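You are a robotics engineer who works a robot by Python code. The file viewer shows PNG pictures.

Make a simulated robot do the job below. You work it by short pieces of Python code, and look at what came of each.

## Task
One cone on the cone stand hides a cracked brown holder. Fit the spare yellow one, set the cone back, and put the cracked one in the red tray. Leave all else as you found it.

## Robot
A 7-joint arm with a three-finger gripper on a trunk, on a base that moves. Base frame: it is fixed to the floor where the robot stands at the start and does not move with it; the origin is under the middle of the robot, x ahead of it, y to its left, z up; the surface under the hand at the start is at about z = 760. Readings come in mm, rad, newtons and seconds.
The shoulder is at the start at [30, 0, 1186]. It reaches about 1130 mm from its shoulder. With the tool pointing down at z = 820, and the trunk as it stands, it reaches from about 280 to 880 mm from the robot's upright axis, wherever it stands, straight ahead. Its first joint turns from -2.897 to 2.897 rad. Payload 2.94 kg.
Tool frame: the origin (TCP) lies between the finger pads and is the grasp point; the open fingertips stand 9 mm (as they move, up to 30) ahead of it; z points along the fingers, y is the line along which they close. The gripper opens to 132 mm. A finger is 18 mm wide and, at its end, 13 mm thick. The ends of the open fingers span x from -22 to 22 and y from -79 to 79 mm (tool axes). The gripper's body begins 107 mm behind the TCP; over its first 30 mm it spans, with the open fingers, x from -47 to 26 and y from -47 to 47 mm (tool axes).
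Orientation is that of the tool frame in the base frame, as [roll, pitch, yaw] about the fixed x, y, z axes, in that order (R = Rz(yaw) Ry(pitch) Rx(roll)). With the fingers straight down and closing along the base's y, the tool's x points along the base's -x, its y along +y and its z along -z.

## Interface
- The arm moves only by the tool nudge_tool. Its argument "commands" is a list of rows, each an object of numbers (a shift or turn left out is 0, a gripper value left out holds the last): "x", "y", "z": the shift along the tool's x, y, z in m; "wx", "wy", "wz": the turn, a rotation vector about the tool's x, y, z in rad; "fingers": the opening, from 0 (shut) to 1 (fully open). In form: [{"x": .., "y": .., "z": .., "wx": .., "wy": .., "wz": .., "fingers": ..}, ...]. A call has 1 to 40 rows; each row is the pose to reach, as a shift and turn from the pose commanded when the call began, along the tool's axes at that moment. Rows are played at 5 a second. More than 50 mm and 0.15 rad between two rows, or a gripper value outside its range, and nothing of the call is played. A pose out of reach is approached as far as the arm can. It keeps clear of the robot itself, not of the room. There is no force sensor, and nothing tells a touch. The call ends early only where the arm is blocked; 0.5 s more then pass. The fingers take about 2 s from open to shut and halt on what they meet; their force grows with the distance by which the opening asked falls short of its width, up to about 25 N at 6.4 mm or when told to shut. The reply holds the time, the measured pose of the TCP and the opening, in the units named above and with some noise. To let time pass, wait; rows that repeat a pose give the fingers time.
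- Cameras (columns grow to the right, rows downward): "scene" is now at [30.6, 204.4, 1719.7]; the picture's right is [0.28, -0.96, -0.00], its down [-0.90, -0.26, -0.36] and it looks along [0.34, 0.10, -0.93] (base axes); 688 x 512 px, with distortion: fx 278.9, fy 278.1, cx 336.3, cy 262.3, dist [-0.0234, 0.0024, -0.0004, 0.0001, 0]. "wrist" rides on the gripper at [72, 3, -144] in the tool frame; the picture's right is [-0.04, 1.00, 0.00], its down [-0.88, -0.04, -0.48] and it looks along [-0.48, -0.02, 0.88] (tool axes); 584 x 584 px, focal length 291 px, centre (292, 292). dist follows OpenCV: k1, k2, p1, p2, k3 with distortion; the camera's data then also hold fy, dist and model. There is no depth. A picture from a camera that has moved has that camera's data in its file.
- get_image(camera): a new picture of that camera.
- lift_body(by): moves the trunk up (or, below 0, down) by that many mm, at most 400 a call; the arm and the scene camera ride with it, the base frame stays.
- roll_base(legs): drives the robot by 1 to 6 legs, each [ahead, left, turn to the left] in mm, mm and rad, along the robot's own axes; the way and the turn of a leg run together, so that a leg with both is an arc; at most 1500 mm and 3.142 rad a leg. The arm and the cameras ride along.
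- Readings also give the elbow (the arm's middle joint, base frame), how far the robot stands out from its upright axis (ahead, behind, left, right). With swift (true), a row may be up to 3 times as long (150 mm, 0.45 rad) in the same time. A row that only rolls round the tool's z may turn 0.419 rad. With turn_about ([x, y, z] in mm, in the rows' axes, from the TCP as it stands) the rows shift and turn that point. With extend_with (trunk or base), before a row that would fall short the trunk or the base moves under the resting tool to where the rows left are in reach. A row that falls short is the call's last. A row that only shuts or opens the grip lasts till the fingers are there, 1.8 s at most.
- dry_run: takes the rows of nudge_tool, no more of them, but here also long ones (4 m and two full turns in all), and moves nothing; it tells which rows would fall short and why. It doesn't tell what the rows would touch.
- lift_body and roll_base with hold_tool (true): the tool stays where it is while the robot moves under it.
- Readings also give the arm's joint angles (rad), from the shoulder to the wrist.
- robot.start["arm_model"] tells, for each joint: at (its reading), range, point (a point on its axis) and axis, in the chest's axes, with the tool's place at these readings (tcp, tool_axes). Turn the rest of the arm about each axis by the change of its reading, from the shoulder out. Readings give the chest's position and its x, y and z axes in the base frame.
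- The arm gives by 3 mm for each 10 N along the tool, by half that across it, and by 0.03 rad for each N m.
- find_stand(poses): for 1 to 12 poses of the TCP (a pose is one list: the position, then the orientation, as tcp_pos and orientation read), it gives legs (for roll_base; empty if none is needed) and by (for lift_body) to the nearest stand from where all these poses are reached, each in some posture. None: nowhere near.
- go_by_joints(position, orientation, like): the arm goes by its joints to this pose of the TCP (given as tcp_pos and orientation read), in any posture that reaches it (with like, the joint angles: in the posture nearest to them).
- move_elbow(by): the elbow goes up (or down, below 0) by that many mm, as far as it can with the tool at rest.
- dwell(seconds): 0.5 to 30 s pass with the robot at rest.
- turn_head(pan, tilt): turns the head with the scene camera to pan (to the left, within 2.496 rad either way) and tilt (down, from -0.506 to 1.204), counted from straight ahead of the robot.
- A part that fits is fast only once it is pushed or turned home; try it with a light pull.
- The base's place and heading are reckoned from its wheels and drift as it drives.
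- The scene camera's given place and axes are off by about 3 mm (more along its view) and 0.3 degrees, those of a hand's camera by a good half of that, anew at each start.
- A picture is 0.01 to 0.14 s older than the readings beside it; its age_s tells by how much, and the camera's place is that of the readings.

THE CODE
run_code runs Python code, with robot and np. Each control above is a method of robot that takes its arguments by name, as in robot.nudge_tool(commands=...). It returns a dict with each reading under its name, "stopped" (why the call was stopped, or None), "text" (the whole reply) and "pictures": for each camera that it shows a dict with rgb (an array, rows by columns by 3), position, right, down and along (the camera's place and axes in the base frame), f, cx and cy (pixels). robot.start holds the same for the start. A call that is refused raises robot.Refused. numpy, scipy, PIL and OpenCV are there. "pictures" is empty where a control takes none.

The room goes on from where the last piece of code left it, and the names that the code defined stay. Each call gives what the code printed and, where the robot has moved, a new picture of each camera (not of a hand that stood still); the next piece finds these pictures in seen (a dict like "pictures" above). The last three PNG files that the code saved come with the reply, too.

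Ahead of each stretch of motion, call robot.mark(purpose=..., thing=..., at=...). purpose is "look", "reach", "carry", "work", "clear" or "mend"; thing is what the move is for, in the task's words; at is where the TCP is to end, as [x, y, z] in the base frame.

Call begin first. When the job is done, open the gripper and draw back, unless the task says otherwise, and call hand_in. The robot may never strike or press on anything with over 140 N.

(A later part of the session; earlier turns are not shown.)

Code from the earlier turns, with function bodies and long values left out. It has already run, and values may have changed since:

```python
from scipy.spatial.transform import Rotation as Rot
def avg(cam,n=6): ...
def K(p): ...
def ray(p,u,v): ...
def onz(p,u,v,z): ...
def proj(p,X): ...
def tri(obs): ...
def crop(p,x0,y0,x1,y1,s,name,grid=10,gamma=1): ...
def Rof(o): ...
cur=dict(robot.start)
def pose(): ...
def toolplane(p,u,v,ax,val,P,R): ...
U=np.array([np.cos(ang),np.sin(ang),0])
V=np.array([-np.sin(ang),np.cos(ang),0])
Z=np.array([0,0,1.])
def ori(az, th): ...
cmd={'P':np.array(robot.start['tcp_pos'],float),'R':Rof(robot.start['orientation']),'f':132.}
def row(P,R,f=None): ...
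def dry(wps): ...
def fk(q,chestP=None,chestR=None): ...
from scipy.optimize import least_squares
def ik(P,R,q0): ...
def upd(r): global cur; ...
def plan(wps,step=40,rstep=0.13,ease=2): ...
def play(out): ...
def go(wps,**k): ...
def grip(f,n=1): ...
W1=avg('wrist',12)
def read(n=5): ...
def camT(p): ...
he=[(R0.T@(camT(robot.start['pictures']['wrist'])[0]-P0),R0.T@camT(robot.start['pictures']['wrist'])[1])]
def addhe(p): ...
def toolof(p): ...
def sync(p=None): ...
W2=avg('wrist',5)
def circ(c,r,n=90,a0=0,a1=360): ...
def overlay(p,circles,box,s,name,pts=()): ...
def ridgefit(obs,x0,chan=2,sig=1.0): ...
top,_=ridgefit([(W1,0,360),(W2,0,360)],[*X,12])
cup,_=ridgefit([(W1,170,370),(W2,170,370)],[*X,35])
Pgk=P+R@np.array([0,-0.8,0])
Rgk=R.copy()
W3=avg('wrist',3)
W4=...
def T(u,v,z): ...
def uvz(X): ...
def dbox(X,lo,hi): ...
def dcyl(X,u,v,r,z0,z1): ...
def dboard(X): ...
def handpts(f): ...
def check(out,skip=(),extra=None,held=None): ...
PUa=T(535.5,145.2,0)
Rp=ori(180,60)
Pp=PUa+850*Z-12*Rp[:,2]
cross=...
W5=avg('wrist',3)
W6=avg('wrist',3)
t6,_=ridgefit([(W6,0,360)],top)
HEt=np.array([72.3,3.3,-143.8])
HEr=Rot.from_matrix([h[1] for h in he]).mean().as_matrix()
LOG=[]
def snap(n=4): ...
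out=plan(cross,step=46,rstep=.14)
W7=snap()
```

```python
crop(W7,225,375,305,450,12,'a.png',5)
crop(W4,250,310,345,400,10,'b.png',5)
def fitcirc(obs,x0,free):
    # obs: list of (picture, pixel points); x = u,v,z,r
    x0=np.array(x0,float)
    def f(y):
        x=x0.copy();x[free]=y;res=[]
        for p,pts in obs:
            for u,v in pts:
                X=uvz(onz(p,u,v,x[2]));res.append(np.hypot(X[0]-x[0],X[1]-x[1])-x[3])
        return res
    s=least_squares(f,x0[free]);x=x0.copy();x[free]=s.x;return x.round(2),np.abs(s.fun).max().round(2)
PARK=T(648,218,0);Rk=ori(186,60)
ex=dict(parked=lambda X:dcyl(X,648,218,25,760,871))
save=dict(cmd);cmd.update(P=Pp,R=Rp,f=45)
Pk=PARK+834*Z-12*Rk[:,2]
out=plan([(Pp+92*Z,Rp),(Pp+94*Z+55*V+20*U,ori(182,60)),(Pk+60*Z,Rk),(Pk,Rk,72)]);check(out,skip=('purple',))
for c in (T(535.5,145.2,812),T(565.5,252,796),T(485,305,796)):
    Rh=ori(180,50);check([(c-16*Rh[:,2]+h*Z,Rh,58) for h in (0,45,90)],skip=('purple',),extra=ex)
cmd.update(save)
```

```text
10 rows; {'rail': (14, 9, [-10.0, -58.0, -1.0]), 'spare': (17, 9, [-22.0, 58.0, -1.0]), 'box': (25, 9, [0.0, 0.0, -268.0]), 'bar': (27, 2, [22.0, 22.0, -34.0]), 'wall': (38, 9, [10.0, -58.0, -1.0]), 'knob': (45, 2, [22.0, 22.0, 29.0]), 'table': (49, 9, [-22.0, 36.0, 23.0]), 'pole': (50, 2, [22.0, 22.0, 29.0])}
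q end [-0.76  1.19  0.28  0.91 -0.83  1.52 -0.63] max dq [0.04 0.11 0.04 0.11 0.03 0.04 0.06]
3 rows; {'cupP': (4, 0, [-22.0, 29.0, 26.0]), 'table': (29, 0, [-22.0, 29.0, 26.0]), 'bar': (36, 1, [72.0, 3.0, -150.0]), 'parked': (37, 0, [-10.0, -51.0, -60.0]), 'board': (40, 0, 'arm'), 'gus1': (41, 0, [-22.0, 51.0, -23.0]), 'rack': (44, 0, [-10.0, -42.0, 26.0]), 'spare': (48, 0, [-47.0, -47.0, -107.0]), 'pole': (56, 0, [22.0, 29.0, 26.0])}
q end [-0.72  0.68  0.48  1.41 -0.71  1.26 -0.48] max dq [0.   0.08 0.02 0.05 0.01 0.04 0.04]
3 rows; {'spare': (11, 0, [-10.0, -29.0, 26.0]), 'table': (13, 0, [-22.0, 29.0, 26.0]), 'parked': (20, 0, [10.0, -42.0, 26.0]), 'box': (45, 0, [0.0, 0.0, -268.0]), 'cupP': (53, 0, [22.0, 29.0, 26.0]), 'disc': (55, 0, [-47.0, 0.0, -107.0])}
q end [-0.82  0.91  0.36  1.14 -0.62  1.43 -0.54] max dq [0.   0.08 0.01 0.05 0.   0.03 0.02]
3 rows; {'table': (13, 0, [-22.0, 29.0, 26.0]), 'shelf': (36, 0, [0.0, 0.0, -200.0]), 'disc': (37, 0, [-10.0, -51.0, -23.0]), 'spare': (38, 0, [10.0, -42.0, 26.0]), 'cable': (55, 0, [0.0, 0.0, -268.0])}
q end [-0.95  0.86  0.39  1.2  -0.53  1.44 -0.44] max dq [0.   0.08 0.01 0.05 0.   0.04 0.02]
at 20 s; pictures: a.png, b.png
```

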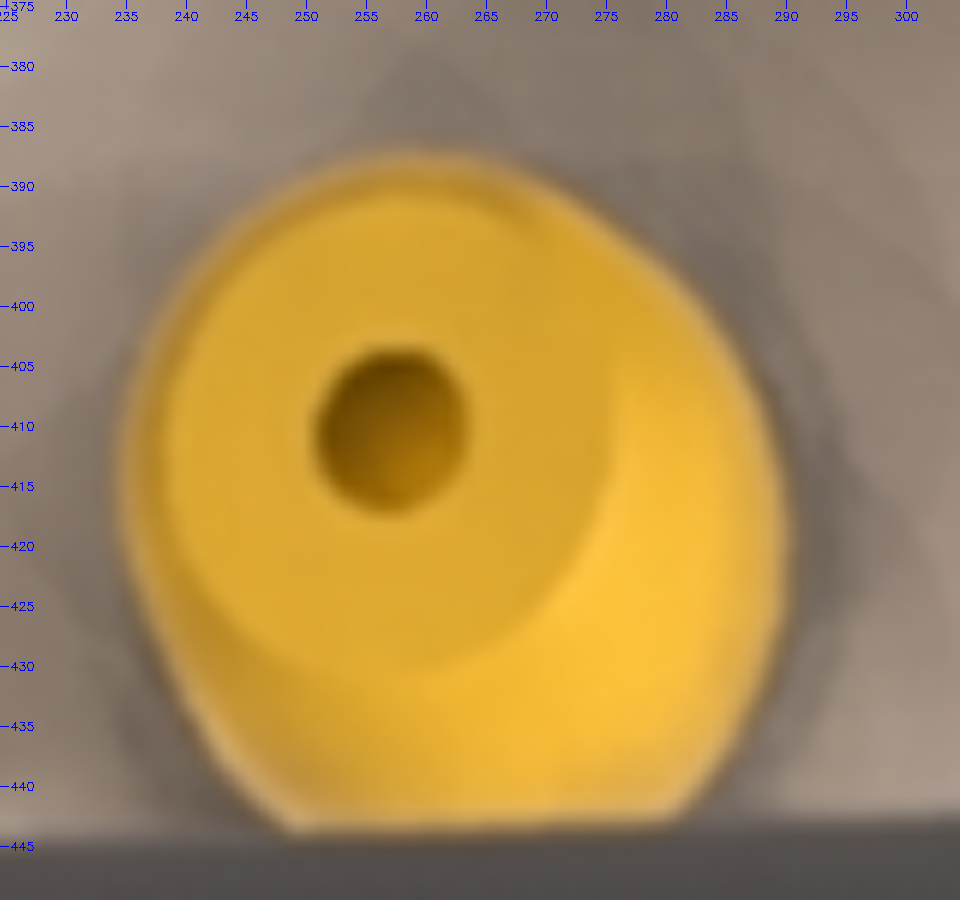

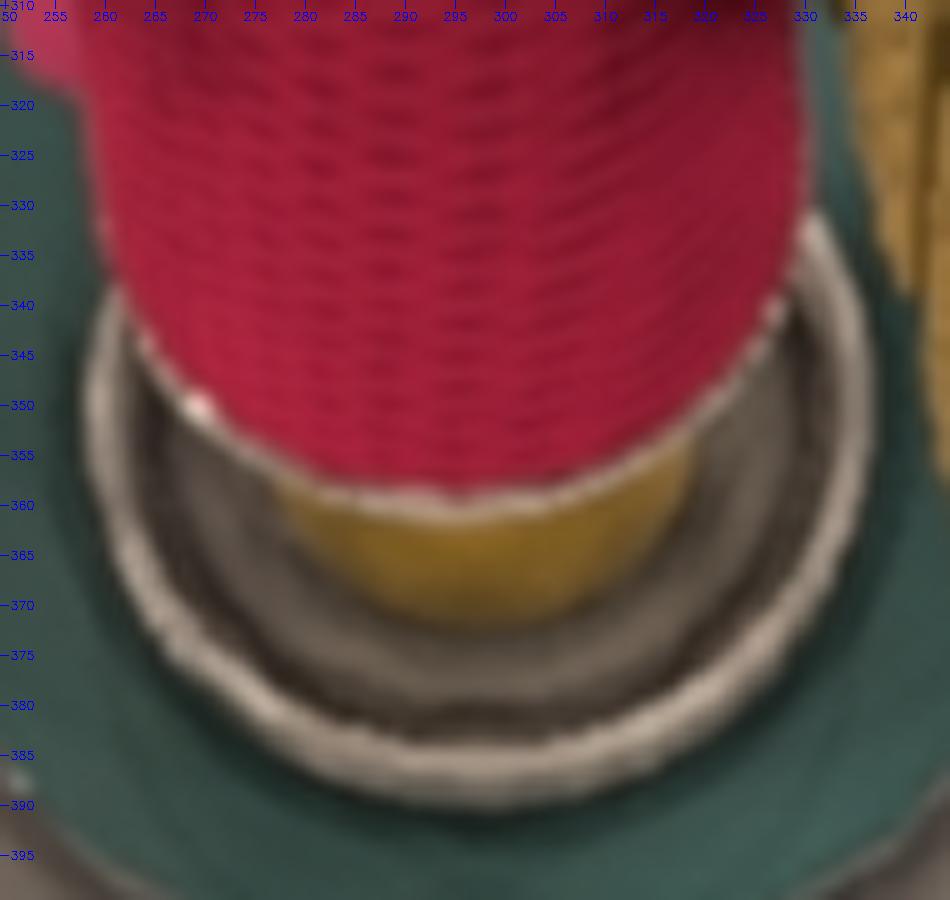

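```python
# cone foot from the lifted pink cone, in the hand's own frame (tube top known)
W4b=dict(W4);Rw=Rgk;Pw=Pgk+50*Z;C=Rw@HEr;W4b['position']=Pw+Rw@HEt;W4b['right'],W4b['down'],W4b['along']=C.T
tp,_=ridgefit([(W4b,0,360)],[*onz(W4b,286.5,230.4,936),11.83]);print('top',uvz(tp[:3]),tp[3])
ax=uvz(onz(W4b,286.5,230.4,936));print(ax)
pts=[(258.6,328),(260.3,338),(263,344),(268.5,351.3),(277,357.5),(286,360.7),(296,361.8),(306,360.2),(316,355),(323,348.5),(327.8,341),(330.5,328)]
print(fitcirc([(W4b,pts)],[ax[0],ax[1],826,28],[0,2,3]))
print('spare',fitcirc([(W7,[(238,411),(257,390.7),(276,408),(258,431),(243,425.5),(271,424)])],[565,252,808,13],[0,1,3]),uvz(onz(W7,257.1,410.4,808)))
print(tri([(W7,257.1,410.4),(W1,313.2,8.3),(W2,313,113.6),(W4,312.6,153.7)]))
off=-1.4*U
Pp=PUa+853*Z-12*Rp[:,2]+off
go([(Pp,Rp,70)],step=26)
W8=snap(3)
t8,_=ridgefit([(W8,0,360),(W7,0,360)],[*T(535.5,145.2,886),11.8]);print(uvz(t8[:3]),t8[3],W8['R'].T@(t8[:3]-33*Z-W8['P']))
overlay(W8,[circ(T(535.5,145.2,886),11.8),circ(T(535.5,145.2,784.2),34.8)],(200,190,400,400),4,'a.png')
```

```text
top [534.39989427  -9.72030975 936.24693493] 11.8403651177113
[534.38400455  -9.50039374 936.        ]
(array([534.27,  -9.5 , 825.19,  29.07]), np.float64(0.3))
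spare (array([565.53, 252.65, 808.  ,  13.16]), np.float64(0.12)) [565.52050881 252.75344587 808.        ]
(array([537.71516573, 307.30897298, 806.43048222]), [0.2, 0.7, 0.3, 0.8])
t 21.7 tcp [516.3 209.2 858.5] w 70.6 err [ 0.3  1.3 -0.5] [-0.002  0.    -0.01 ]
snap uvz [534.9 156.2 858.9] meas-cmd [ 0.4  1.3 -0.5] cam-cmd [2.5 0.2 0.3]
[535.94834998 145.44491241 885.72382809] 11.987002199794098 [ 0.04922119 -1.11117684 12.3954034 ]
at 22 s; pictures: scene, wrist, a.png
```

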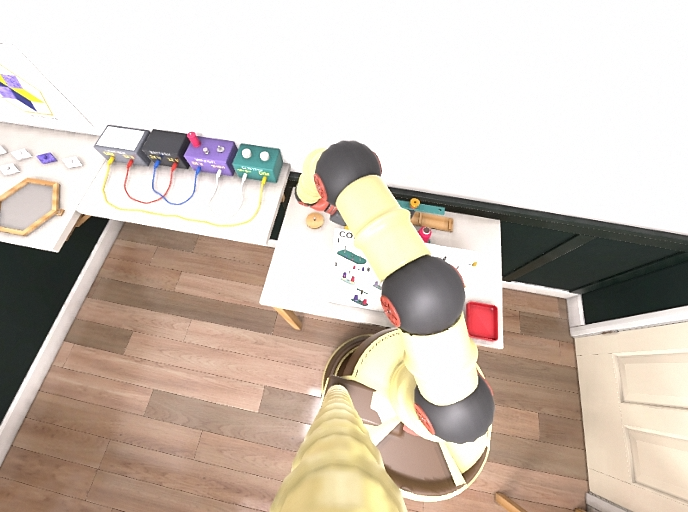

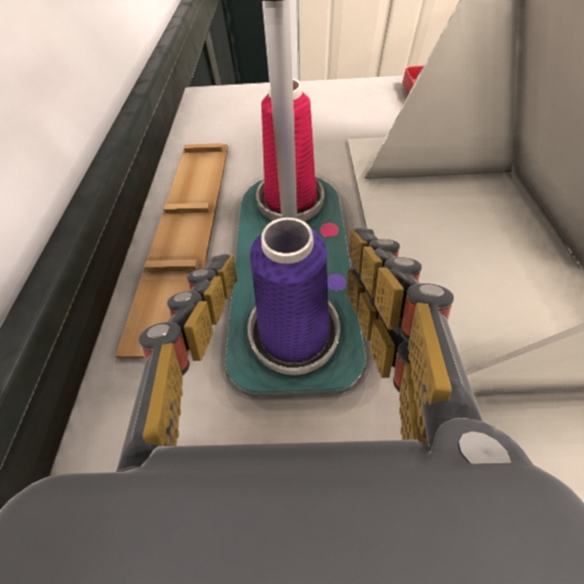

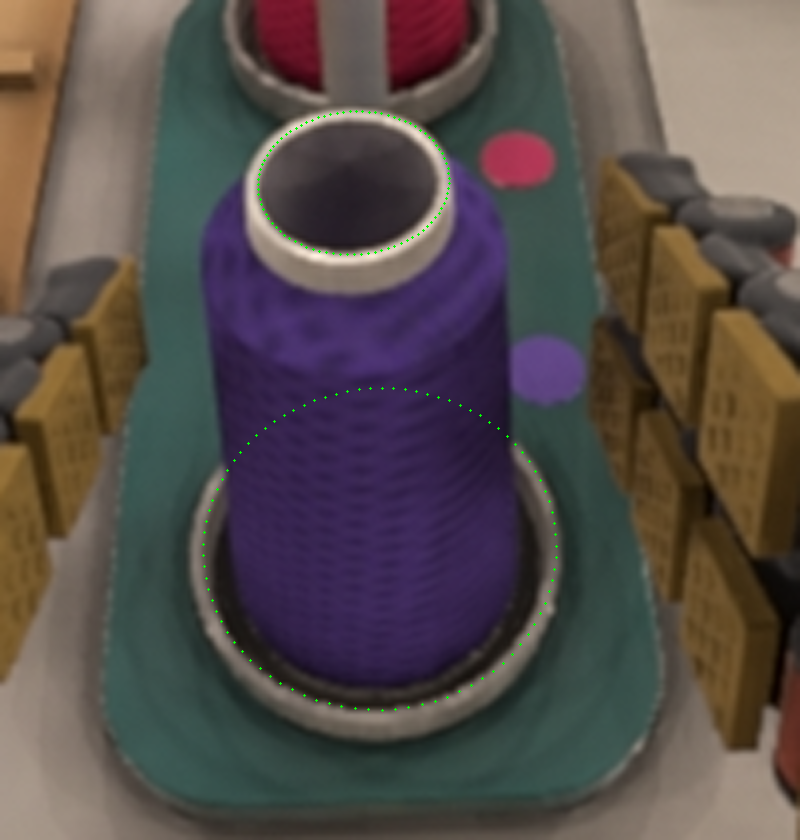

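```python
grip(34,2)
W9=snap(3)
if 38<cur['width']<54:
    robot.mark(purpose='carry',thing='purple cone',at=(T(642,214,838)-12*Rk[:,2]).tolist())
    go([(Pp+92*Z,Rp)],step=22)
    W10=snap(4)
    crop(W10,200,170,390,440,4,'b.png',20)
```

```text
t 23.1 tcp [516.6 209.  858.6] w 44.9 err [ 0.6  1.1 -0.4] [-0.004 -0.    -0.006]
snap uvz [535.1 156.1 858.9] meas-cmd [ 0.7  1.1 -0.4] cam-cmd [ 2.9 -0.   0.4]
t 24.9 tcp [517.5 210.  952. ] w 44.9 err [1.5 2.1 1. ] [-0.003 -0.001 -0.007]
snap uvz [535.4 156.9 951.8] meas-cmd [1.7 2.  1. ] cam-cmd [2.1 1.5 1.3]
at 25 s; pictures: scene, wrist, b.png
```

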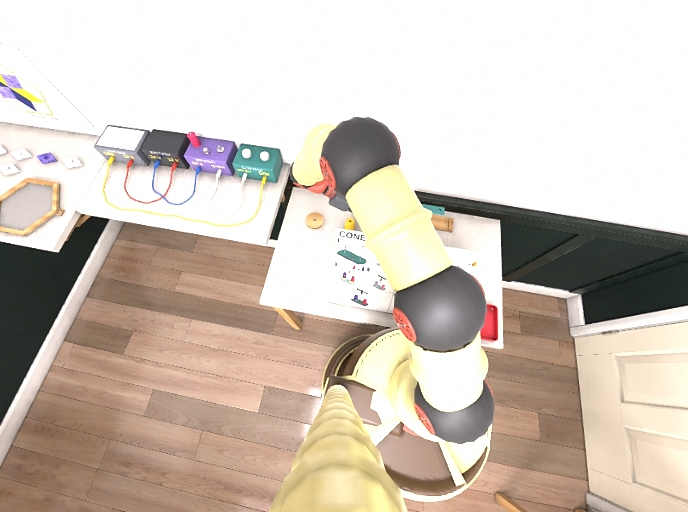

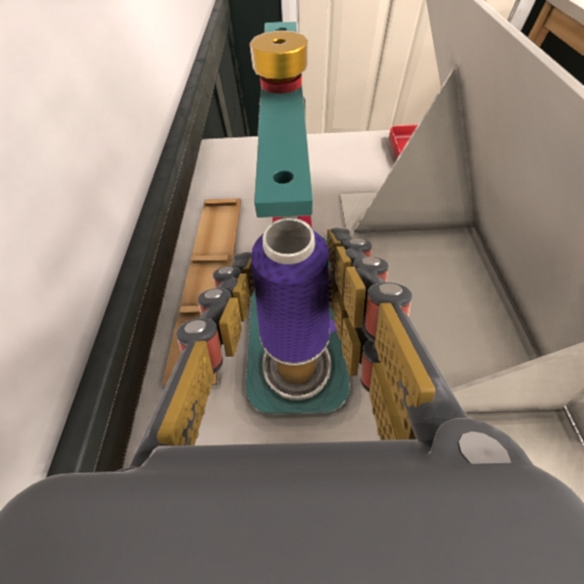

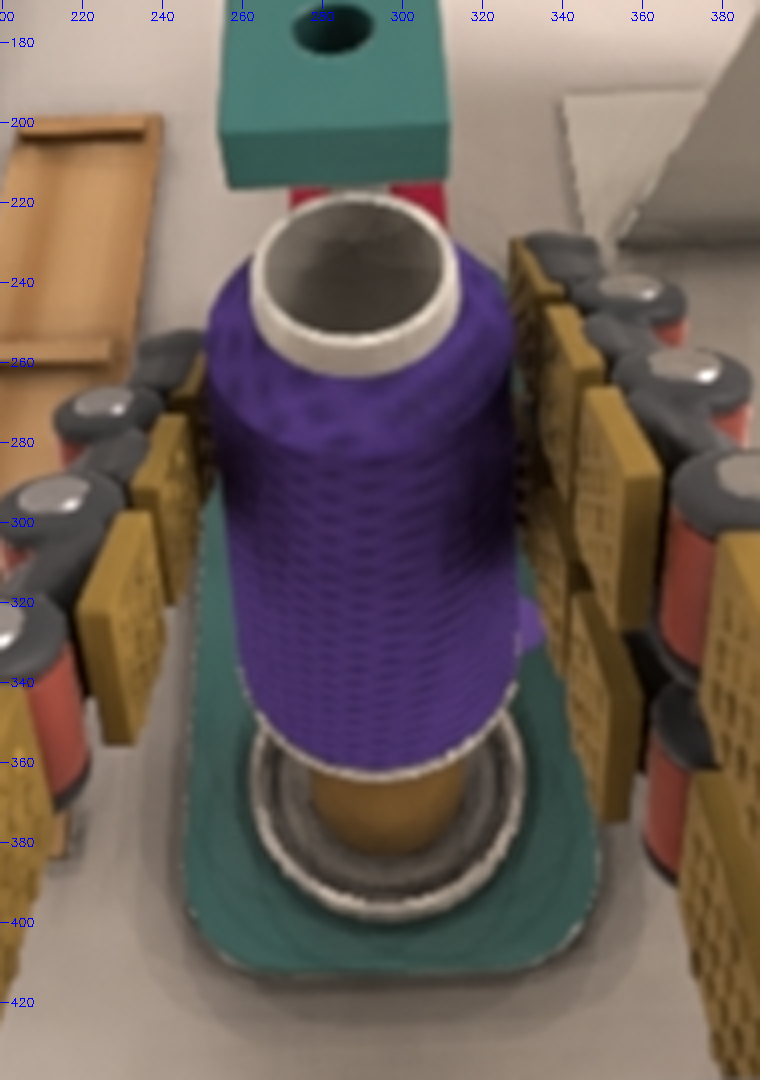

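```python
Rk=ori(186,60)
Pk=T(642,214,853-16)-12*Rk[:,2]+off
ex=dict(parked=lambda X:dcyl(X,642,214,25,760,871))
out=plan([(Pp+90*Z+40*V+55*U,ori(183,60)),(Pk+55*Z,Rk),(Pk+8*Z,Rk)],step=36)+[(Pk+3*Z,Rk,34),(Pk,Rk,34)]
check(out+[(Pk,Rk,66)],skip=('purple',))
play(out)
W11=snap(4)
crop(W11,200,170,480,440,4,'b.png',20)
```

```text
11 rows; {'spare': (22, 10, [-22.0, 55.0, -12.0]), 'rail': (27, 10, [-10.0, -55.0, -12.0]), 'bar': (27, 0, [22.0, 17.0, -21.0]), 'box': (31, 9, [0.0, 0.0, -268.0]), 'table': (49, 9, [-22.0, 17.0, 30.0]), 'wall': (49, 10, [10.0, -55.0, -12.0]), 'knob': (49, 0, [22.0, 17.0, 30.0]), 'pole': (55, 0, [22.0, 17.0, 30.0]), 'cupP': (57, 10, [-22.0, 46.0, 24.0])}
q end [-0.76  1.16  0.3   0.94 -0.83  1.5  -0.61] max dq [0.   0.09 0.03 0.09 0.01 0.03 0.04]
t 27.3 tcp [616.7 288.4 844.1] w 44.9 err [2.6 1.7 1.1] [ 0.003 -0.003 -0.005]
snap uvz [641.5 225.  843.6] meas-cmd [2.8 1.4 1.1] cam-cmd [2.9 0.  0.4]
at 27 s; pictures: scene, wrist, b.png
```

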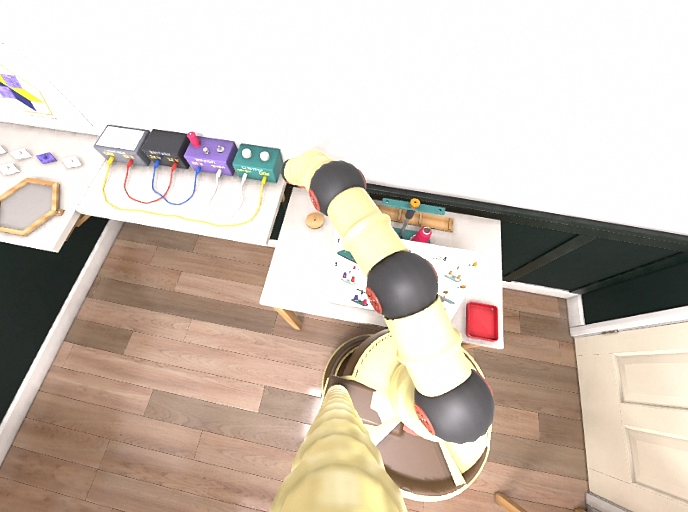

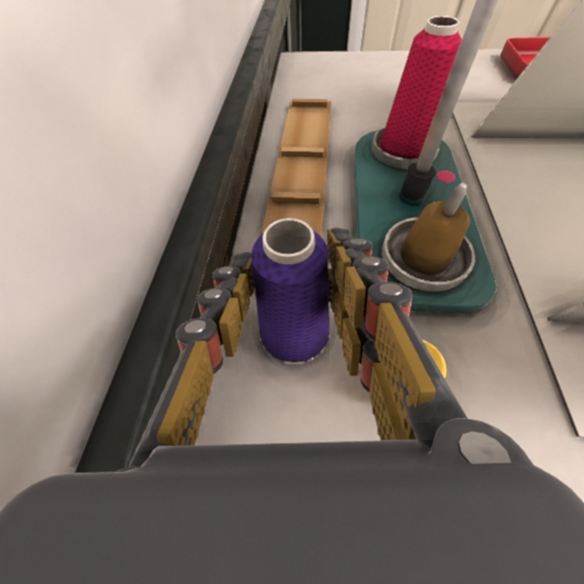

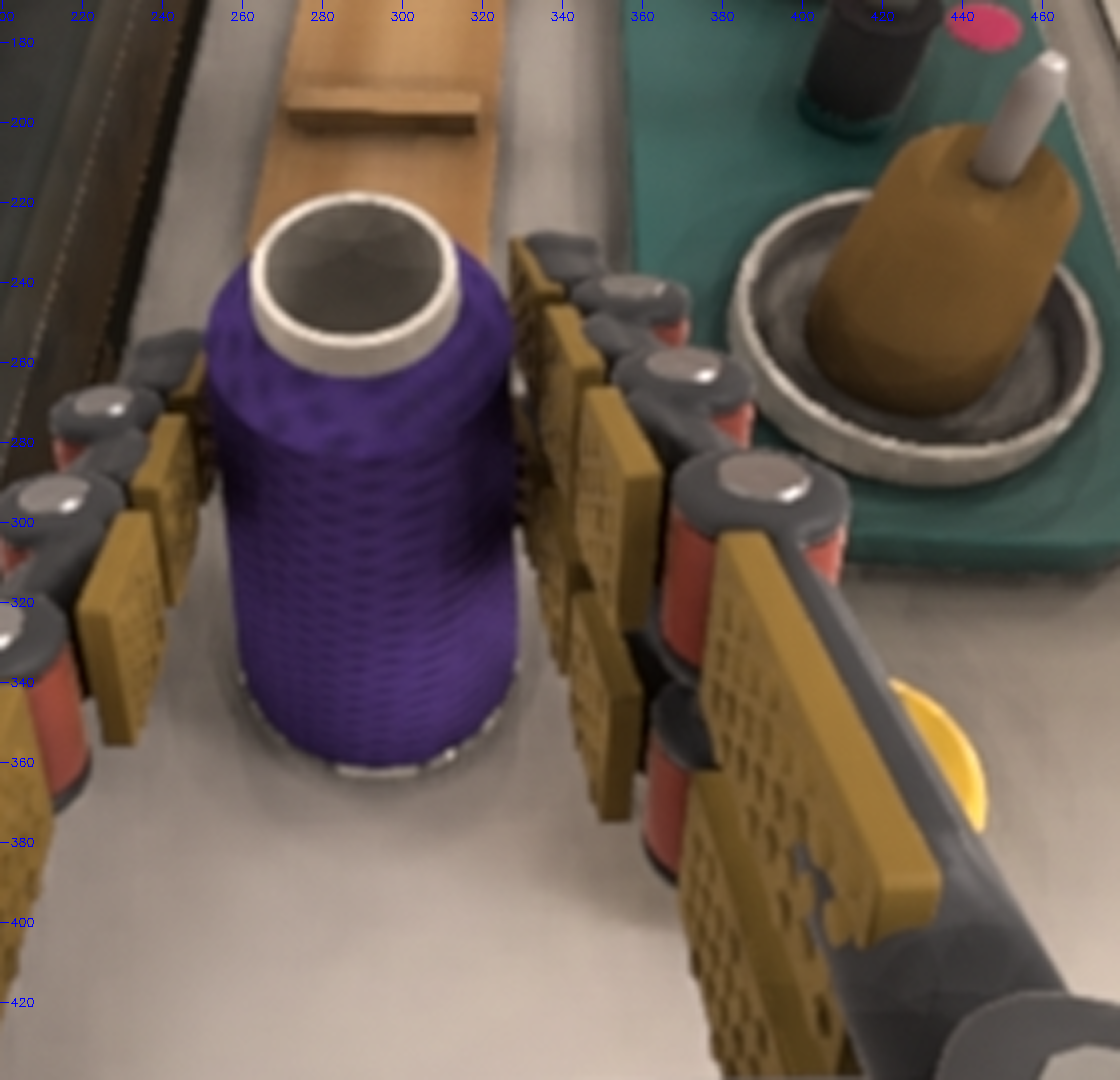

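```python
robot.mark(purpose='clear',thing='purple cone',at=(Pk+45*V+25*Z).tolist())
grip(68)
W12=snap(4)
def tubec(p,z):
    x,_=ridgefit([(p,0,360)],[*onz(p,288,236,z),11.83]);return proj(p,x[:3])[0].round(2)
print(tubec(W11,870),tubec(W12,870))
cu,_=ridgefit([(W12,-100,200),(W10,0,180),(W8,-10,190)],[*T(535.7,145.3,784),34.8]);print('cup',uvz(cu[:3]),cu[3])
for z in (820,823,826,845,848,851,854):print(z,proj(W12,T(535.7,145.3,z)).round(1))
overlay(W12,[circ(cu[:3],cu[3]),circ(T(535.7,145.3,823),13.1),circ(T(535.7,145.3,775),19)],(375,170,485,300),8,'a.png',[T(535.7,145.3,z) for z in (823,850)])
```

```text
t 28.3 tcp [616.7 287.5 843.2] w 67.9 err [2.6 0.8 0.2] [-0.    -0.003 -0.005]
snap uvz [641.3 224.4 843.1] meas-cmd [2.7 0.5 0.2] cam-cmd [ 2.4 -0.5  0.2]
[288.   236.18] [285.1  237.25]
cup [536.55286183 147.4237679  786.73447231] 34.72477047915886
820 [[444.8 217.1]]
823 [[446.5 214. ]]
826 [[448.2 210.9]]
845 [[460.2 189. ]]
848 [[462.3 185.2]]
851 [[464.4 181.4]]
854 [[466.6 177.4]]
at 28 s; pictures: scene, wrist, a.png
```

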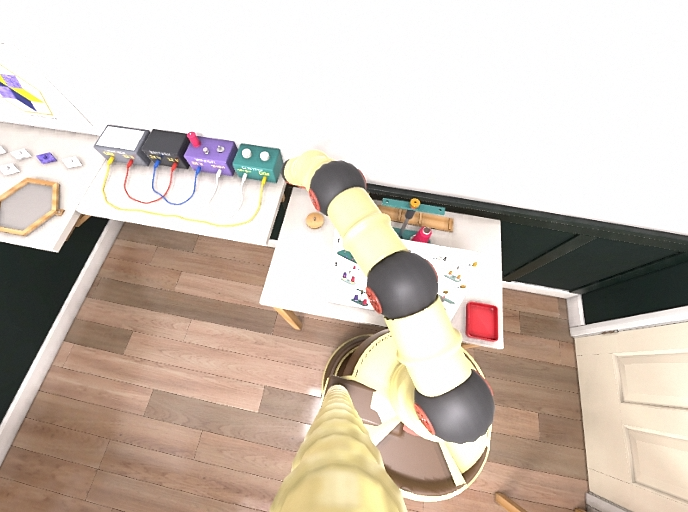

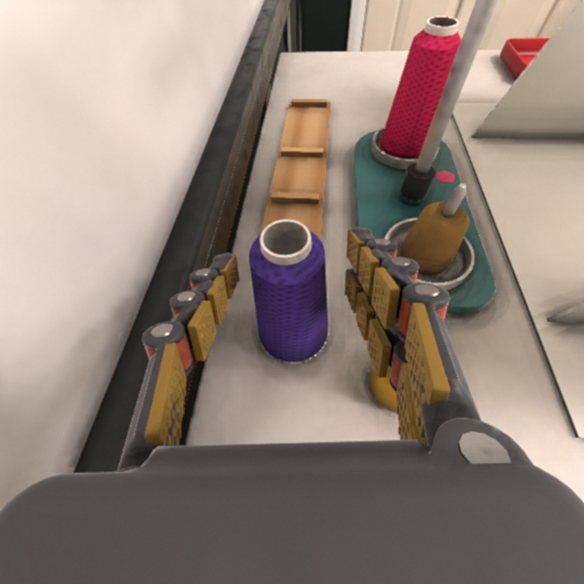

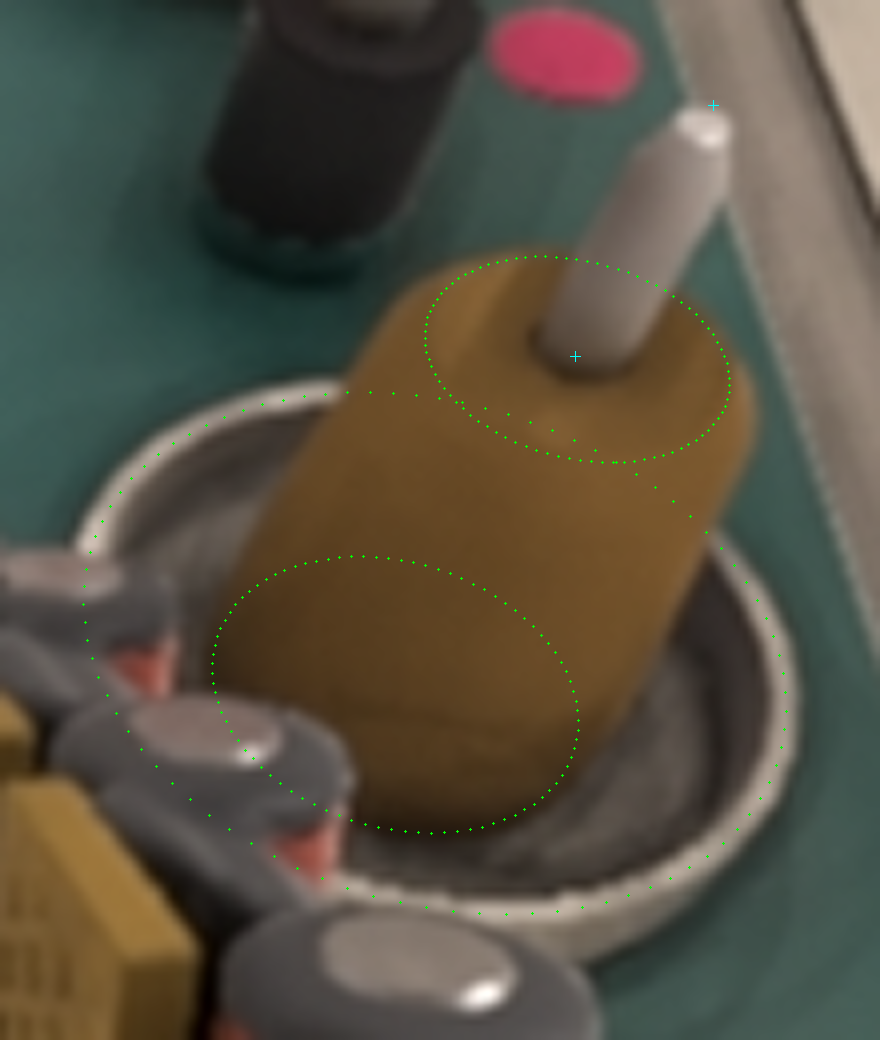

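```python
def padpt(p,u,v,y):
    d=np.array([(u-292)/290.9,(v-292)/290.9,1]);r=HEr@d;return (HEt+r*(y-HEt[1])/r[1]).round(1)
print('tip two',padpt(0,327.3,229.3,22.5),'open68',padpt(0,348.3,227.5,34),'single',padpt(0,237.5,256,-34))
Rh=ori(180,50)
off=T(-1.6,-0.6,0)
AX=T(535.8,145.8,0)
Ph=AX+812.5*Z-19*Rh[:,2]+off
wps=[(Pk+52*V+24*Z-5*U,ori(185,58),68),(T(590,278,885),ori(183,54),64),(T(541,215,868),Rh,62),(Ph+16*Z+12*V,Rh,60)]
out=plan(wps,step=40)
check(out+[(Ph,Rh,60)],skip=('purple',),extra=ex)
print(np.array([uvz(o[0]).round() for o in out]))
```

```text
tip two [20.7 22.5 30.2] open68 [23.2 34.  23.6] single [  6.6 -34.   28.2]
9 rows; {'box': (4, 1, [0.0, 0.0, -268.0]), 'cupP': (7, 8, [-22.0, 30.0, 26.0]), 'parked': (7, 0, [22.0, 34.0, 24.0]), 'spare': (19, 0, [-22.0, 47.0, 24.0]), 'rail': (26, 0, [-10.0, -56.0, -0.0]), 'table': (31, 8, [-22.0, 30.0, 26.0]), 'gus1': (38, 7, [-22.0, 52.0, -11.0]), 'board': (42, 8, 'arm'), 'bar': (44, 8, [72.0, 3.0, -150.0]), 'wall': (46, 0, [10.0, -56.0, -0.0]), 'rack': (46, 8, [-10.0, -43.0, 26.0]), 'gus1b': (57, 7, [-22.0, 52.0, -11.0])}
q end [-0.72  0.83  0.51  1.32 -0.73  1.19 -0.41] max dq [0.03 0.12 0.06 0.12 0.06 0.09 0.05]
[[641. 250. 851.]
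 [635. 276. 866.]
 [604. 278. 882.]
 [575. 271. 883.]
 [550. 239. 876.]
 [539. 206. 864.]
 [536. 184. 850.]
 [534. 172. 841.]]
at 28 s; pictures: none, as the robot has not moved
```

```python
wps=[(T(636,262,888),ori(185,53),68),(T(590,258,898),ori(183,50),64),(T(541,208,866),Rh,62),(Ph+14*Z+10*V,Rh,60)]
out=plan(wps,step=36)
check(out,skip=('purple',),extra=ex)
```

```text
9 rows; {'parked': (8, 0, [22.0, 34.0, 24.0]), 'cupP': (21, 8, [-22.0, 30.0, 26.0]), 'box': (27, 0, [0.0, 0.0, -268.0]), 'spare': (28, 0, [-22.0, 47.0, 24.0]), 'rail': (30, 0, [-10.0, -47.0, 24.0]), 'gus1': (38, 8, [-22.0, 52.0, -11.0]), 'table': (45, 8, [-22.0, 30.0, 26.0]), 'wall': (46, 0, [10.0, -56.0, -0.0]), 'bar': (50, 8, [72.0, 3.0, -150.0]), 'rack': (52, 8, [-10.0, -43.0, 26.0]), 'board': (54, 8, 'arm'), 'gus1b': (57, 8, [0.0, 52.0, -35.0])}
q end [-0.74  0.81  0.5   1.33 -0.71  1.21 -0.42] max dq [0.02 0.1  0.05 0.1  0.05 0.05 0.05]
at 28 s; pictures: none, as the robot has not moved
```

```python
robot.mark(purpose='reach',thing='cracked brown holder',at=Ph.tolist())
play(out)
W13=snap(5)
cu,_=ridgefit([(W13,-50,230),(W11,-130,230)],[*T(535.7,145.3,784),34.8]);print('cup',uvz(cu[:3]),cu[3])
overlay(W13,[circ(cu[:3],cu[3]),circ(T(535.8,145.8,824),13.1),circ(T(535.8,145.8,776),20)],(210,190,380,370),6,'a.png',[T(535.8,145.8,z) for z in (824,848)])
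```

```text
t 30.9 tcp [515.9 222.1 839.1] w 60.8 err [1.2 0.1 0.4] [-0.003  0.001 -0.003]
snap uvz [534.9 169.4 839. ] meas-cmd [1.2 0.  0.4] cam-cmd [ 0.5 -1.4  0.4]
cup [535.69768055 146.23190441 785.65319029] 35.00511013395002
at 31 s; pictures: scene, wrist, a.png
```

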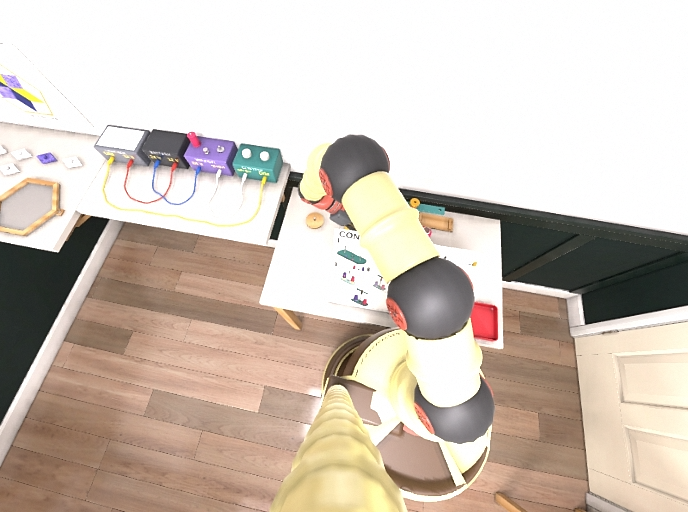

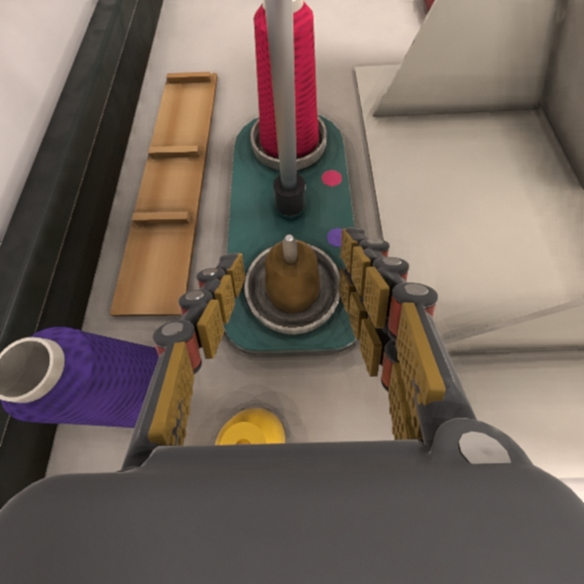

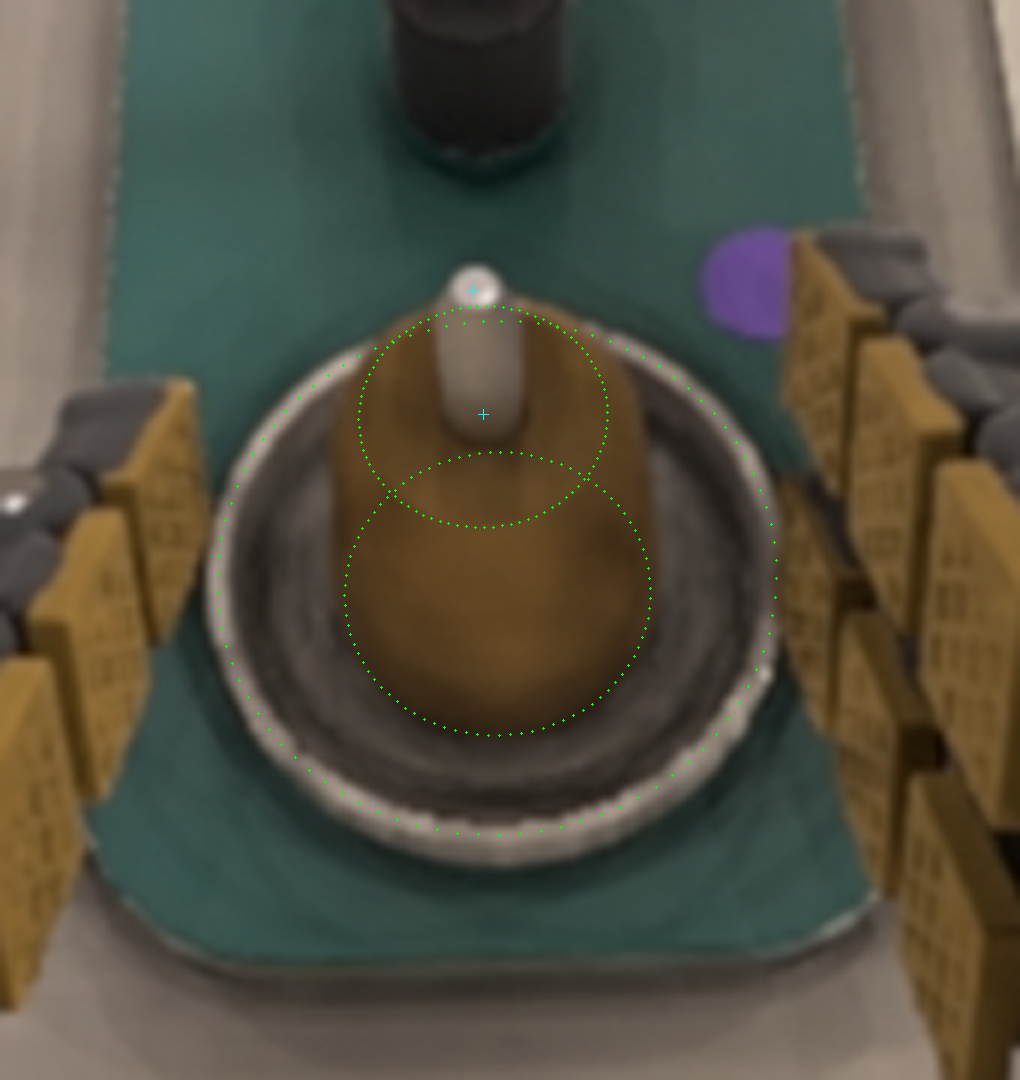

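```python
play([(Ph+6*Z+4*V,Rh,58),(Ph,Rh,56)])
H0=snap(5)
grip(24,2)
H1=snap(5)
crop(H0,215,190,375,360,5,'a.png',10);crop(H1,215,190,375,360,5,'b.png',10)
if 28<cur['width']<44:
    robot.mark(purpose='work',thing='cracked brown holder',at=(Ph+88*Z).tolist())
    play([(Ph+h*Z,Rh,24) for h in (3,8,15)])
    H2=snap(5);crop(H2,215,190,375,360,5,'c.png',10)
```

```text
t 31.7 tcp [516.3 212.5 825.7] w 55.9 err [0.6 0.5 1. ] [-0.003 -0.003 -0.002]
snap uvz [535.  159.9 825.2] meas-cmd [0.7 0.4 1. ] cam-cmd [ 2.  -0.1  0.2]
t 33.0 tcp [516.5 211.  825.2] w 37.9 err [ 0.8 -1.   0.5] [-0.004 -0.002 -0.004]
snap uvz [535.2 159.  824.8] meas-cmd [ 0.7 -1.1  0.5] cam-cmd [ 2.7 -1.  -0.7]
t 34.1 tcp [516.7 213.2 840.8] w 37.9 err [1.  1.2 1.1] [-0.003 -0.002 -0.004]
snap uvz [535.4 160.  840.4] meas-cmd [1.1 1.1 1.1] cam-cmd [ 2.7 -0.8  0.9]
at 34 s; pictures: scene, wrist, a.png, b.png, c.png
```

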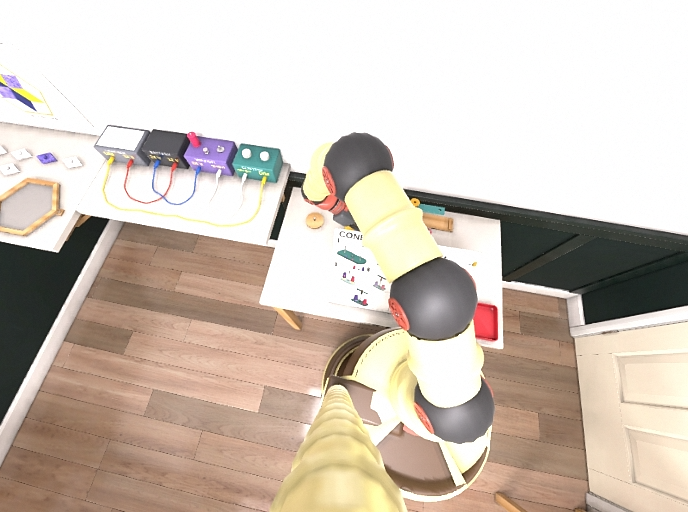

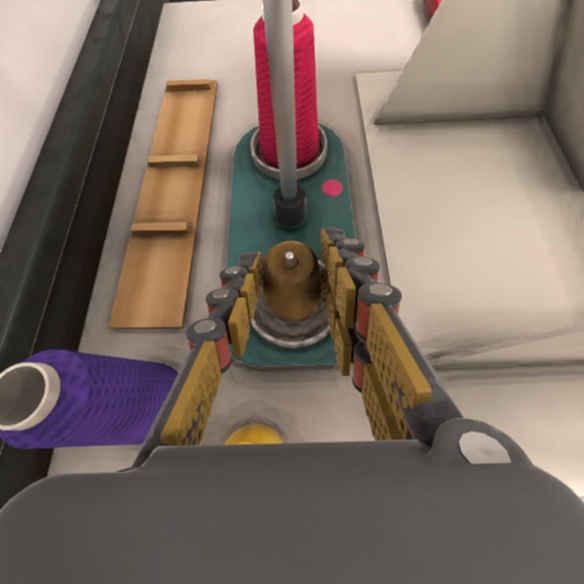

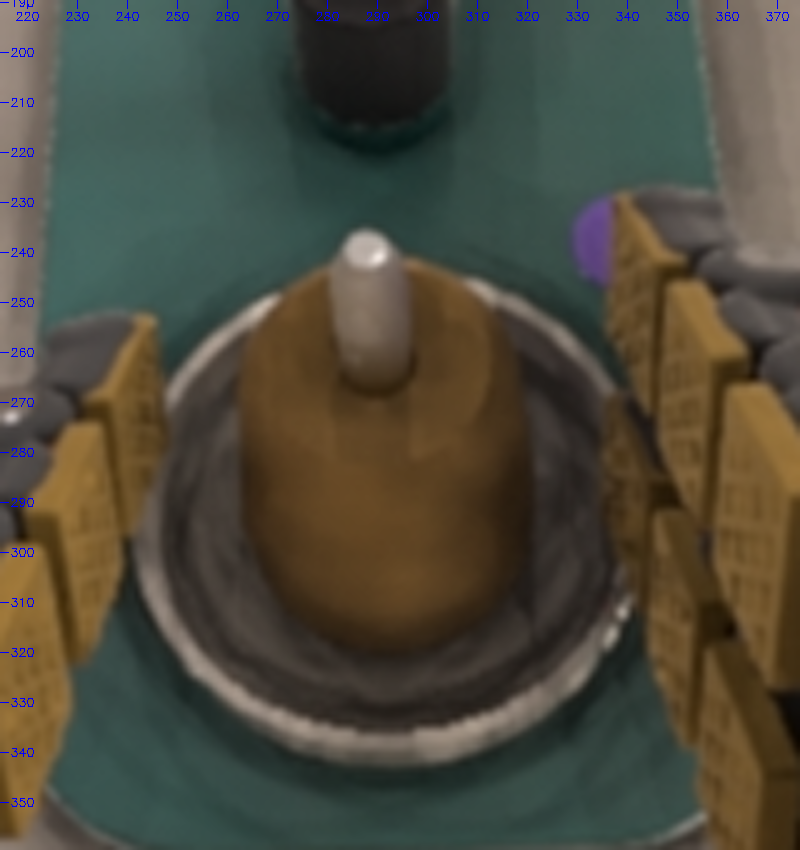

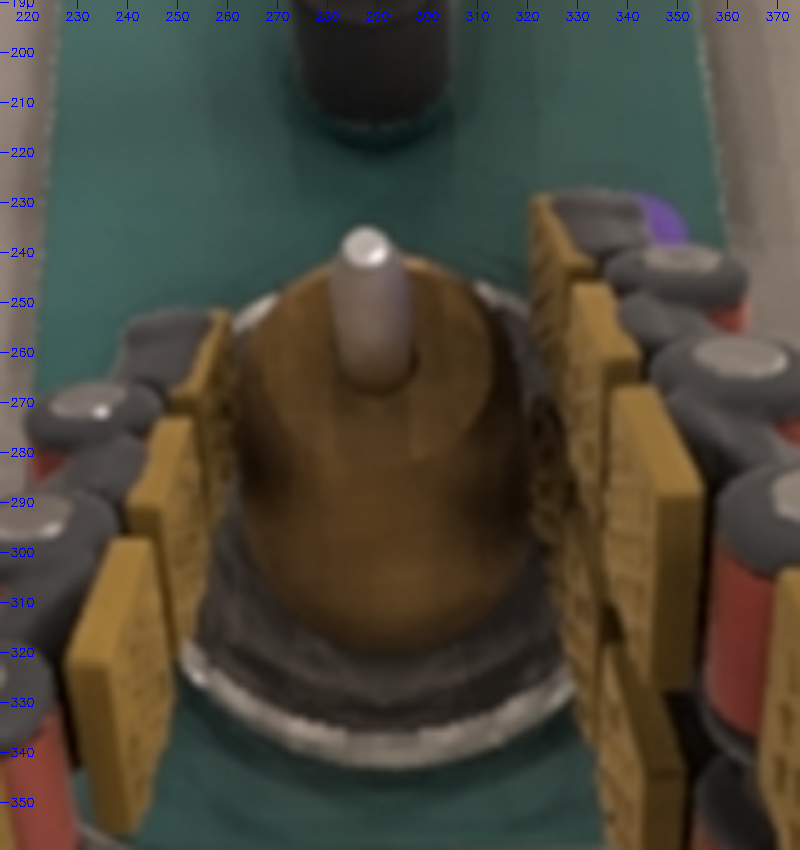

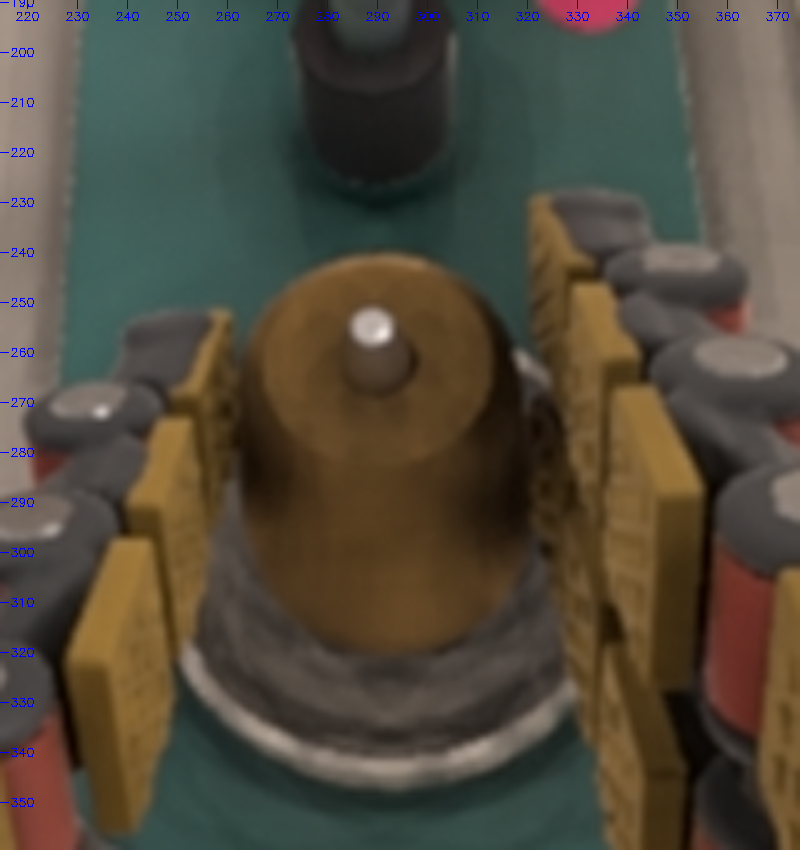

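```python
go([(Ph+80*Z,Rh)],step=22)
H3=snap(6);crop(H3,215,190,375,400,5,'a.png',10)
Pb=T(485,305,812.5-15.7)-19*Rh[:,2]+off
out=plan([(Ph+82*Z+45*V-18*U,Rh),(Pb+55*Z-15*V,Rh),(Pb+8*Z,Rh)],step=40)+[(Pb+3*Z,Rh,24),(Pb,Rh,24)]
hc=Rh.T@Z
heldH=np.array([[*(np.array([0,0,19])+hc*h),r] for h,r in((-26,20),(0,18))])
check(out,skip=('purple',),extra=ex,held=heldH);print(np.array([uvz(o[0]+19*Rh[:,2]-36.5*Z).round() for o in out]))
```

```text
t 35.6 tcp [517.2 212.  905.3] w 37.9 err [ 1.5 -0.   0.6] [-0.006 -0.002 -0.005]
snap uvz [535.3 159.7 905.1] meas-cmd [ 1.5 -0.2  0.6] cam-cmd [1.7 0.3 0.3]
10 rows; {'table': (-9, 9, [-20.0, 0.0, 36.0]), 'shelf': (37, 9, [0.0, 0.0, -200.0]), 'disc': (44, 9, [-10.0, -37.0, -21.0]), 'board': (48, 1, [26.0, 47.0, -137.0]), 'spare': (49, 9, [10.0, -28.0, 30.0]), 'gus1b': (52, 3, [22.0, 28.0, 30.0]), 'gus1': (53, 2, [-20.0, 0.0, 36.0]), 'cable': (58, 9, [0.0, 0.0, -268.0])}
q end [-0.96  1.02  0.41  1.09 -0.53  1.38 -0.4 ] max dq [0.05 0.06 0.02 0.05 0.04 0.03 0.01]
[[527. 161. 857.]
 [516. 190. 858.]
 [505. 221. 853.]
 [493. 253. 842.]
 [485. 279. 826.]
 [483. 295. 806.]
 [483. 302. 782.]
 [483. 304. 768.]
 [483. 304. 763.]
 [483. 304. 760.]]
at 36 s; pictures: scene, wrist, a.png
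```

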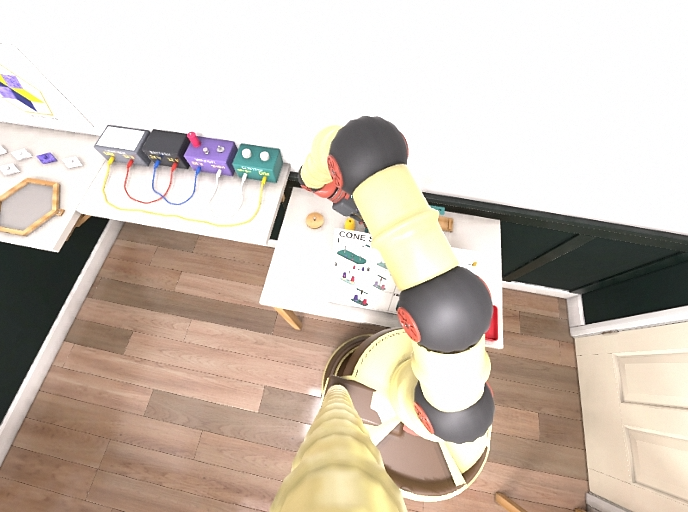

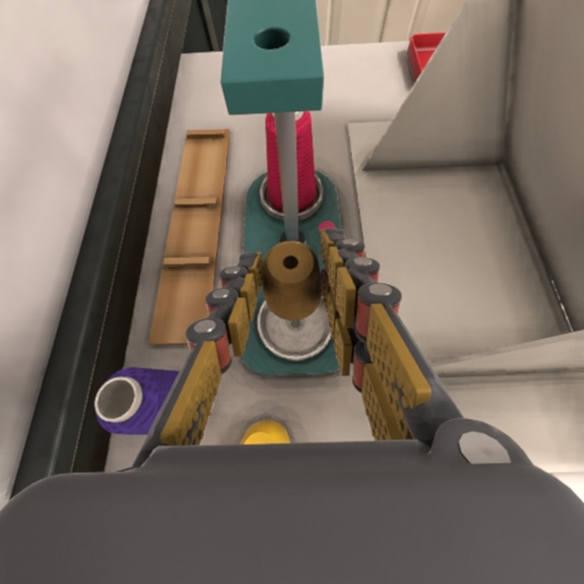

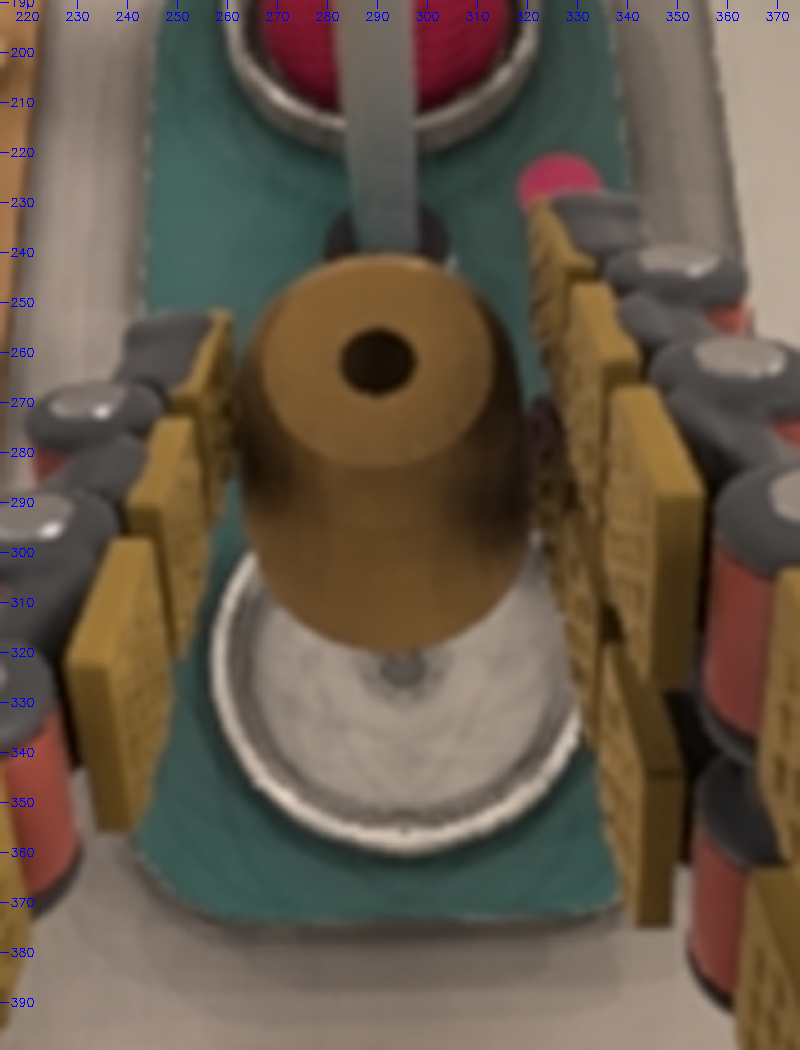

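```python
Pb=T(485,305,812.5-16.3)-19*Rh[:,2]+off
out=plan([(Ph+83*Z+45*V-18*U,Rh),(Pb+55*Z-15*V,Rh),(Pb+8*Z,Rh)],step=40)+[(Pb+3*Z,Rh,24),(Pb,Rh,24)]
robot.mark(purpose='carry',thing='cracked brown holder',at=Pb.tolist())
play(out)
B0=snap(4)
robot.mark(purpose='clear',thing='cracked brown holder',at=(Pb+40*Z).tolist())
grip(56)
B1=snap(4)
crop(B0,140,130,375,360,4,'a.png',10);crop(B1,140,130,375,360,4,'b.png',10)
```

```text
t 37.9 tcp [449.7 366.4 809.6] w 37.9 err [0.4 1.  1.2] [-0.005 -0.003 -0.003]
snap uvz [484.  319.5 808.6] meas-cmd [0.5 1.  1.2] cam-cmd [ 1.6  0.6 -1.4]
t 38.9 tcp [450.1 366.4 809.9] w 55.6 err [0.8 1.  1.5] [-0.005 -0.002 -0.004]
snap uvz [484.3 319.5 808.8] meas-cmd [0.9 0.9 1.5] cam-cmd [ 2.   0.5 -1.1]
at 39 s; pictures: scene, wrist, a.png, b.png
```

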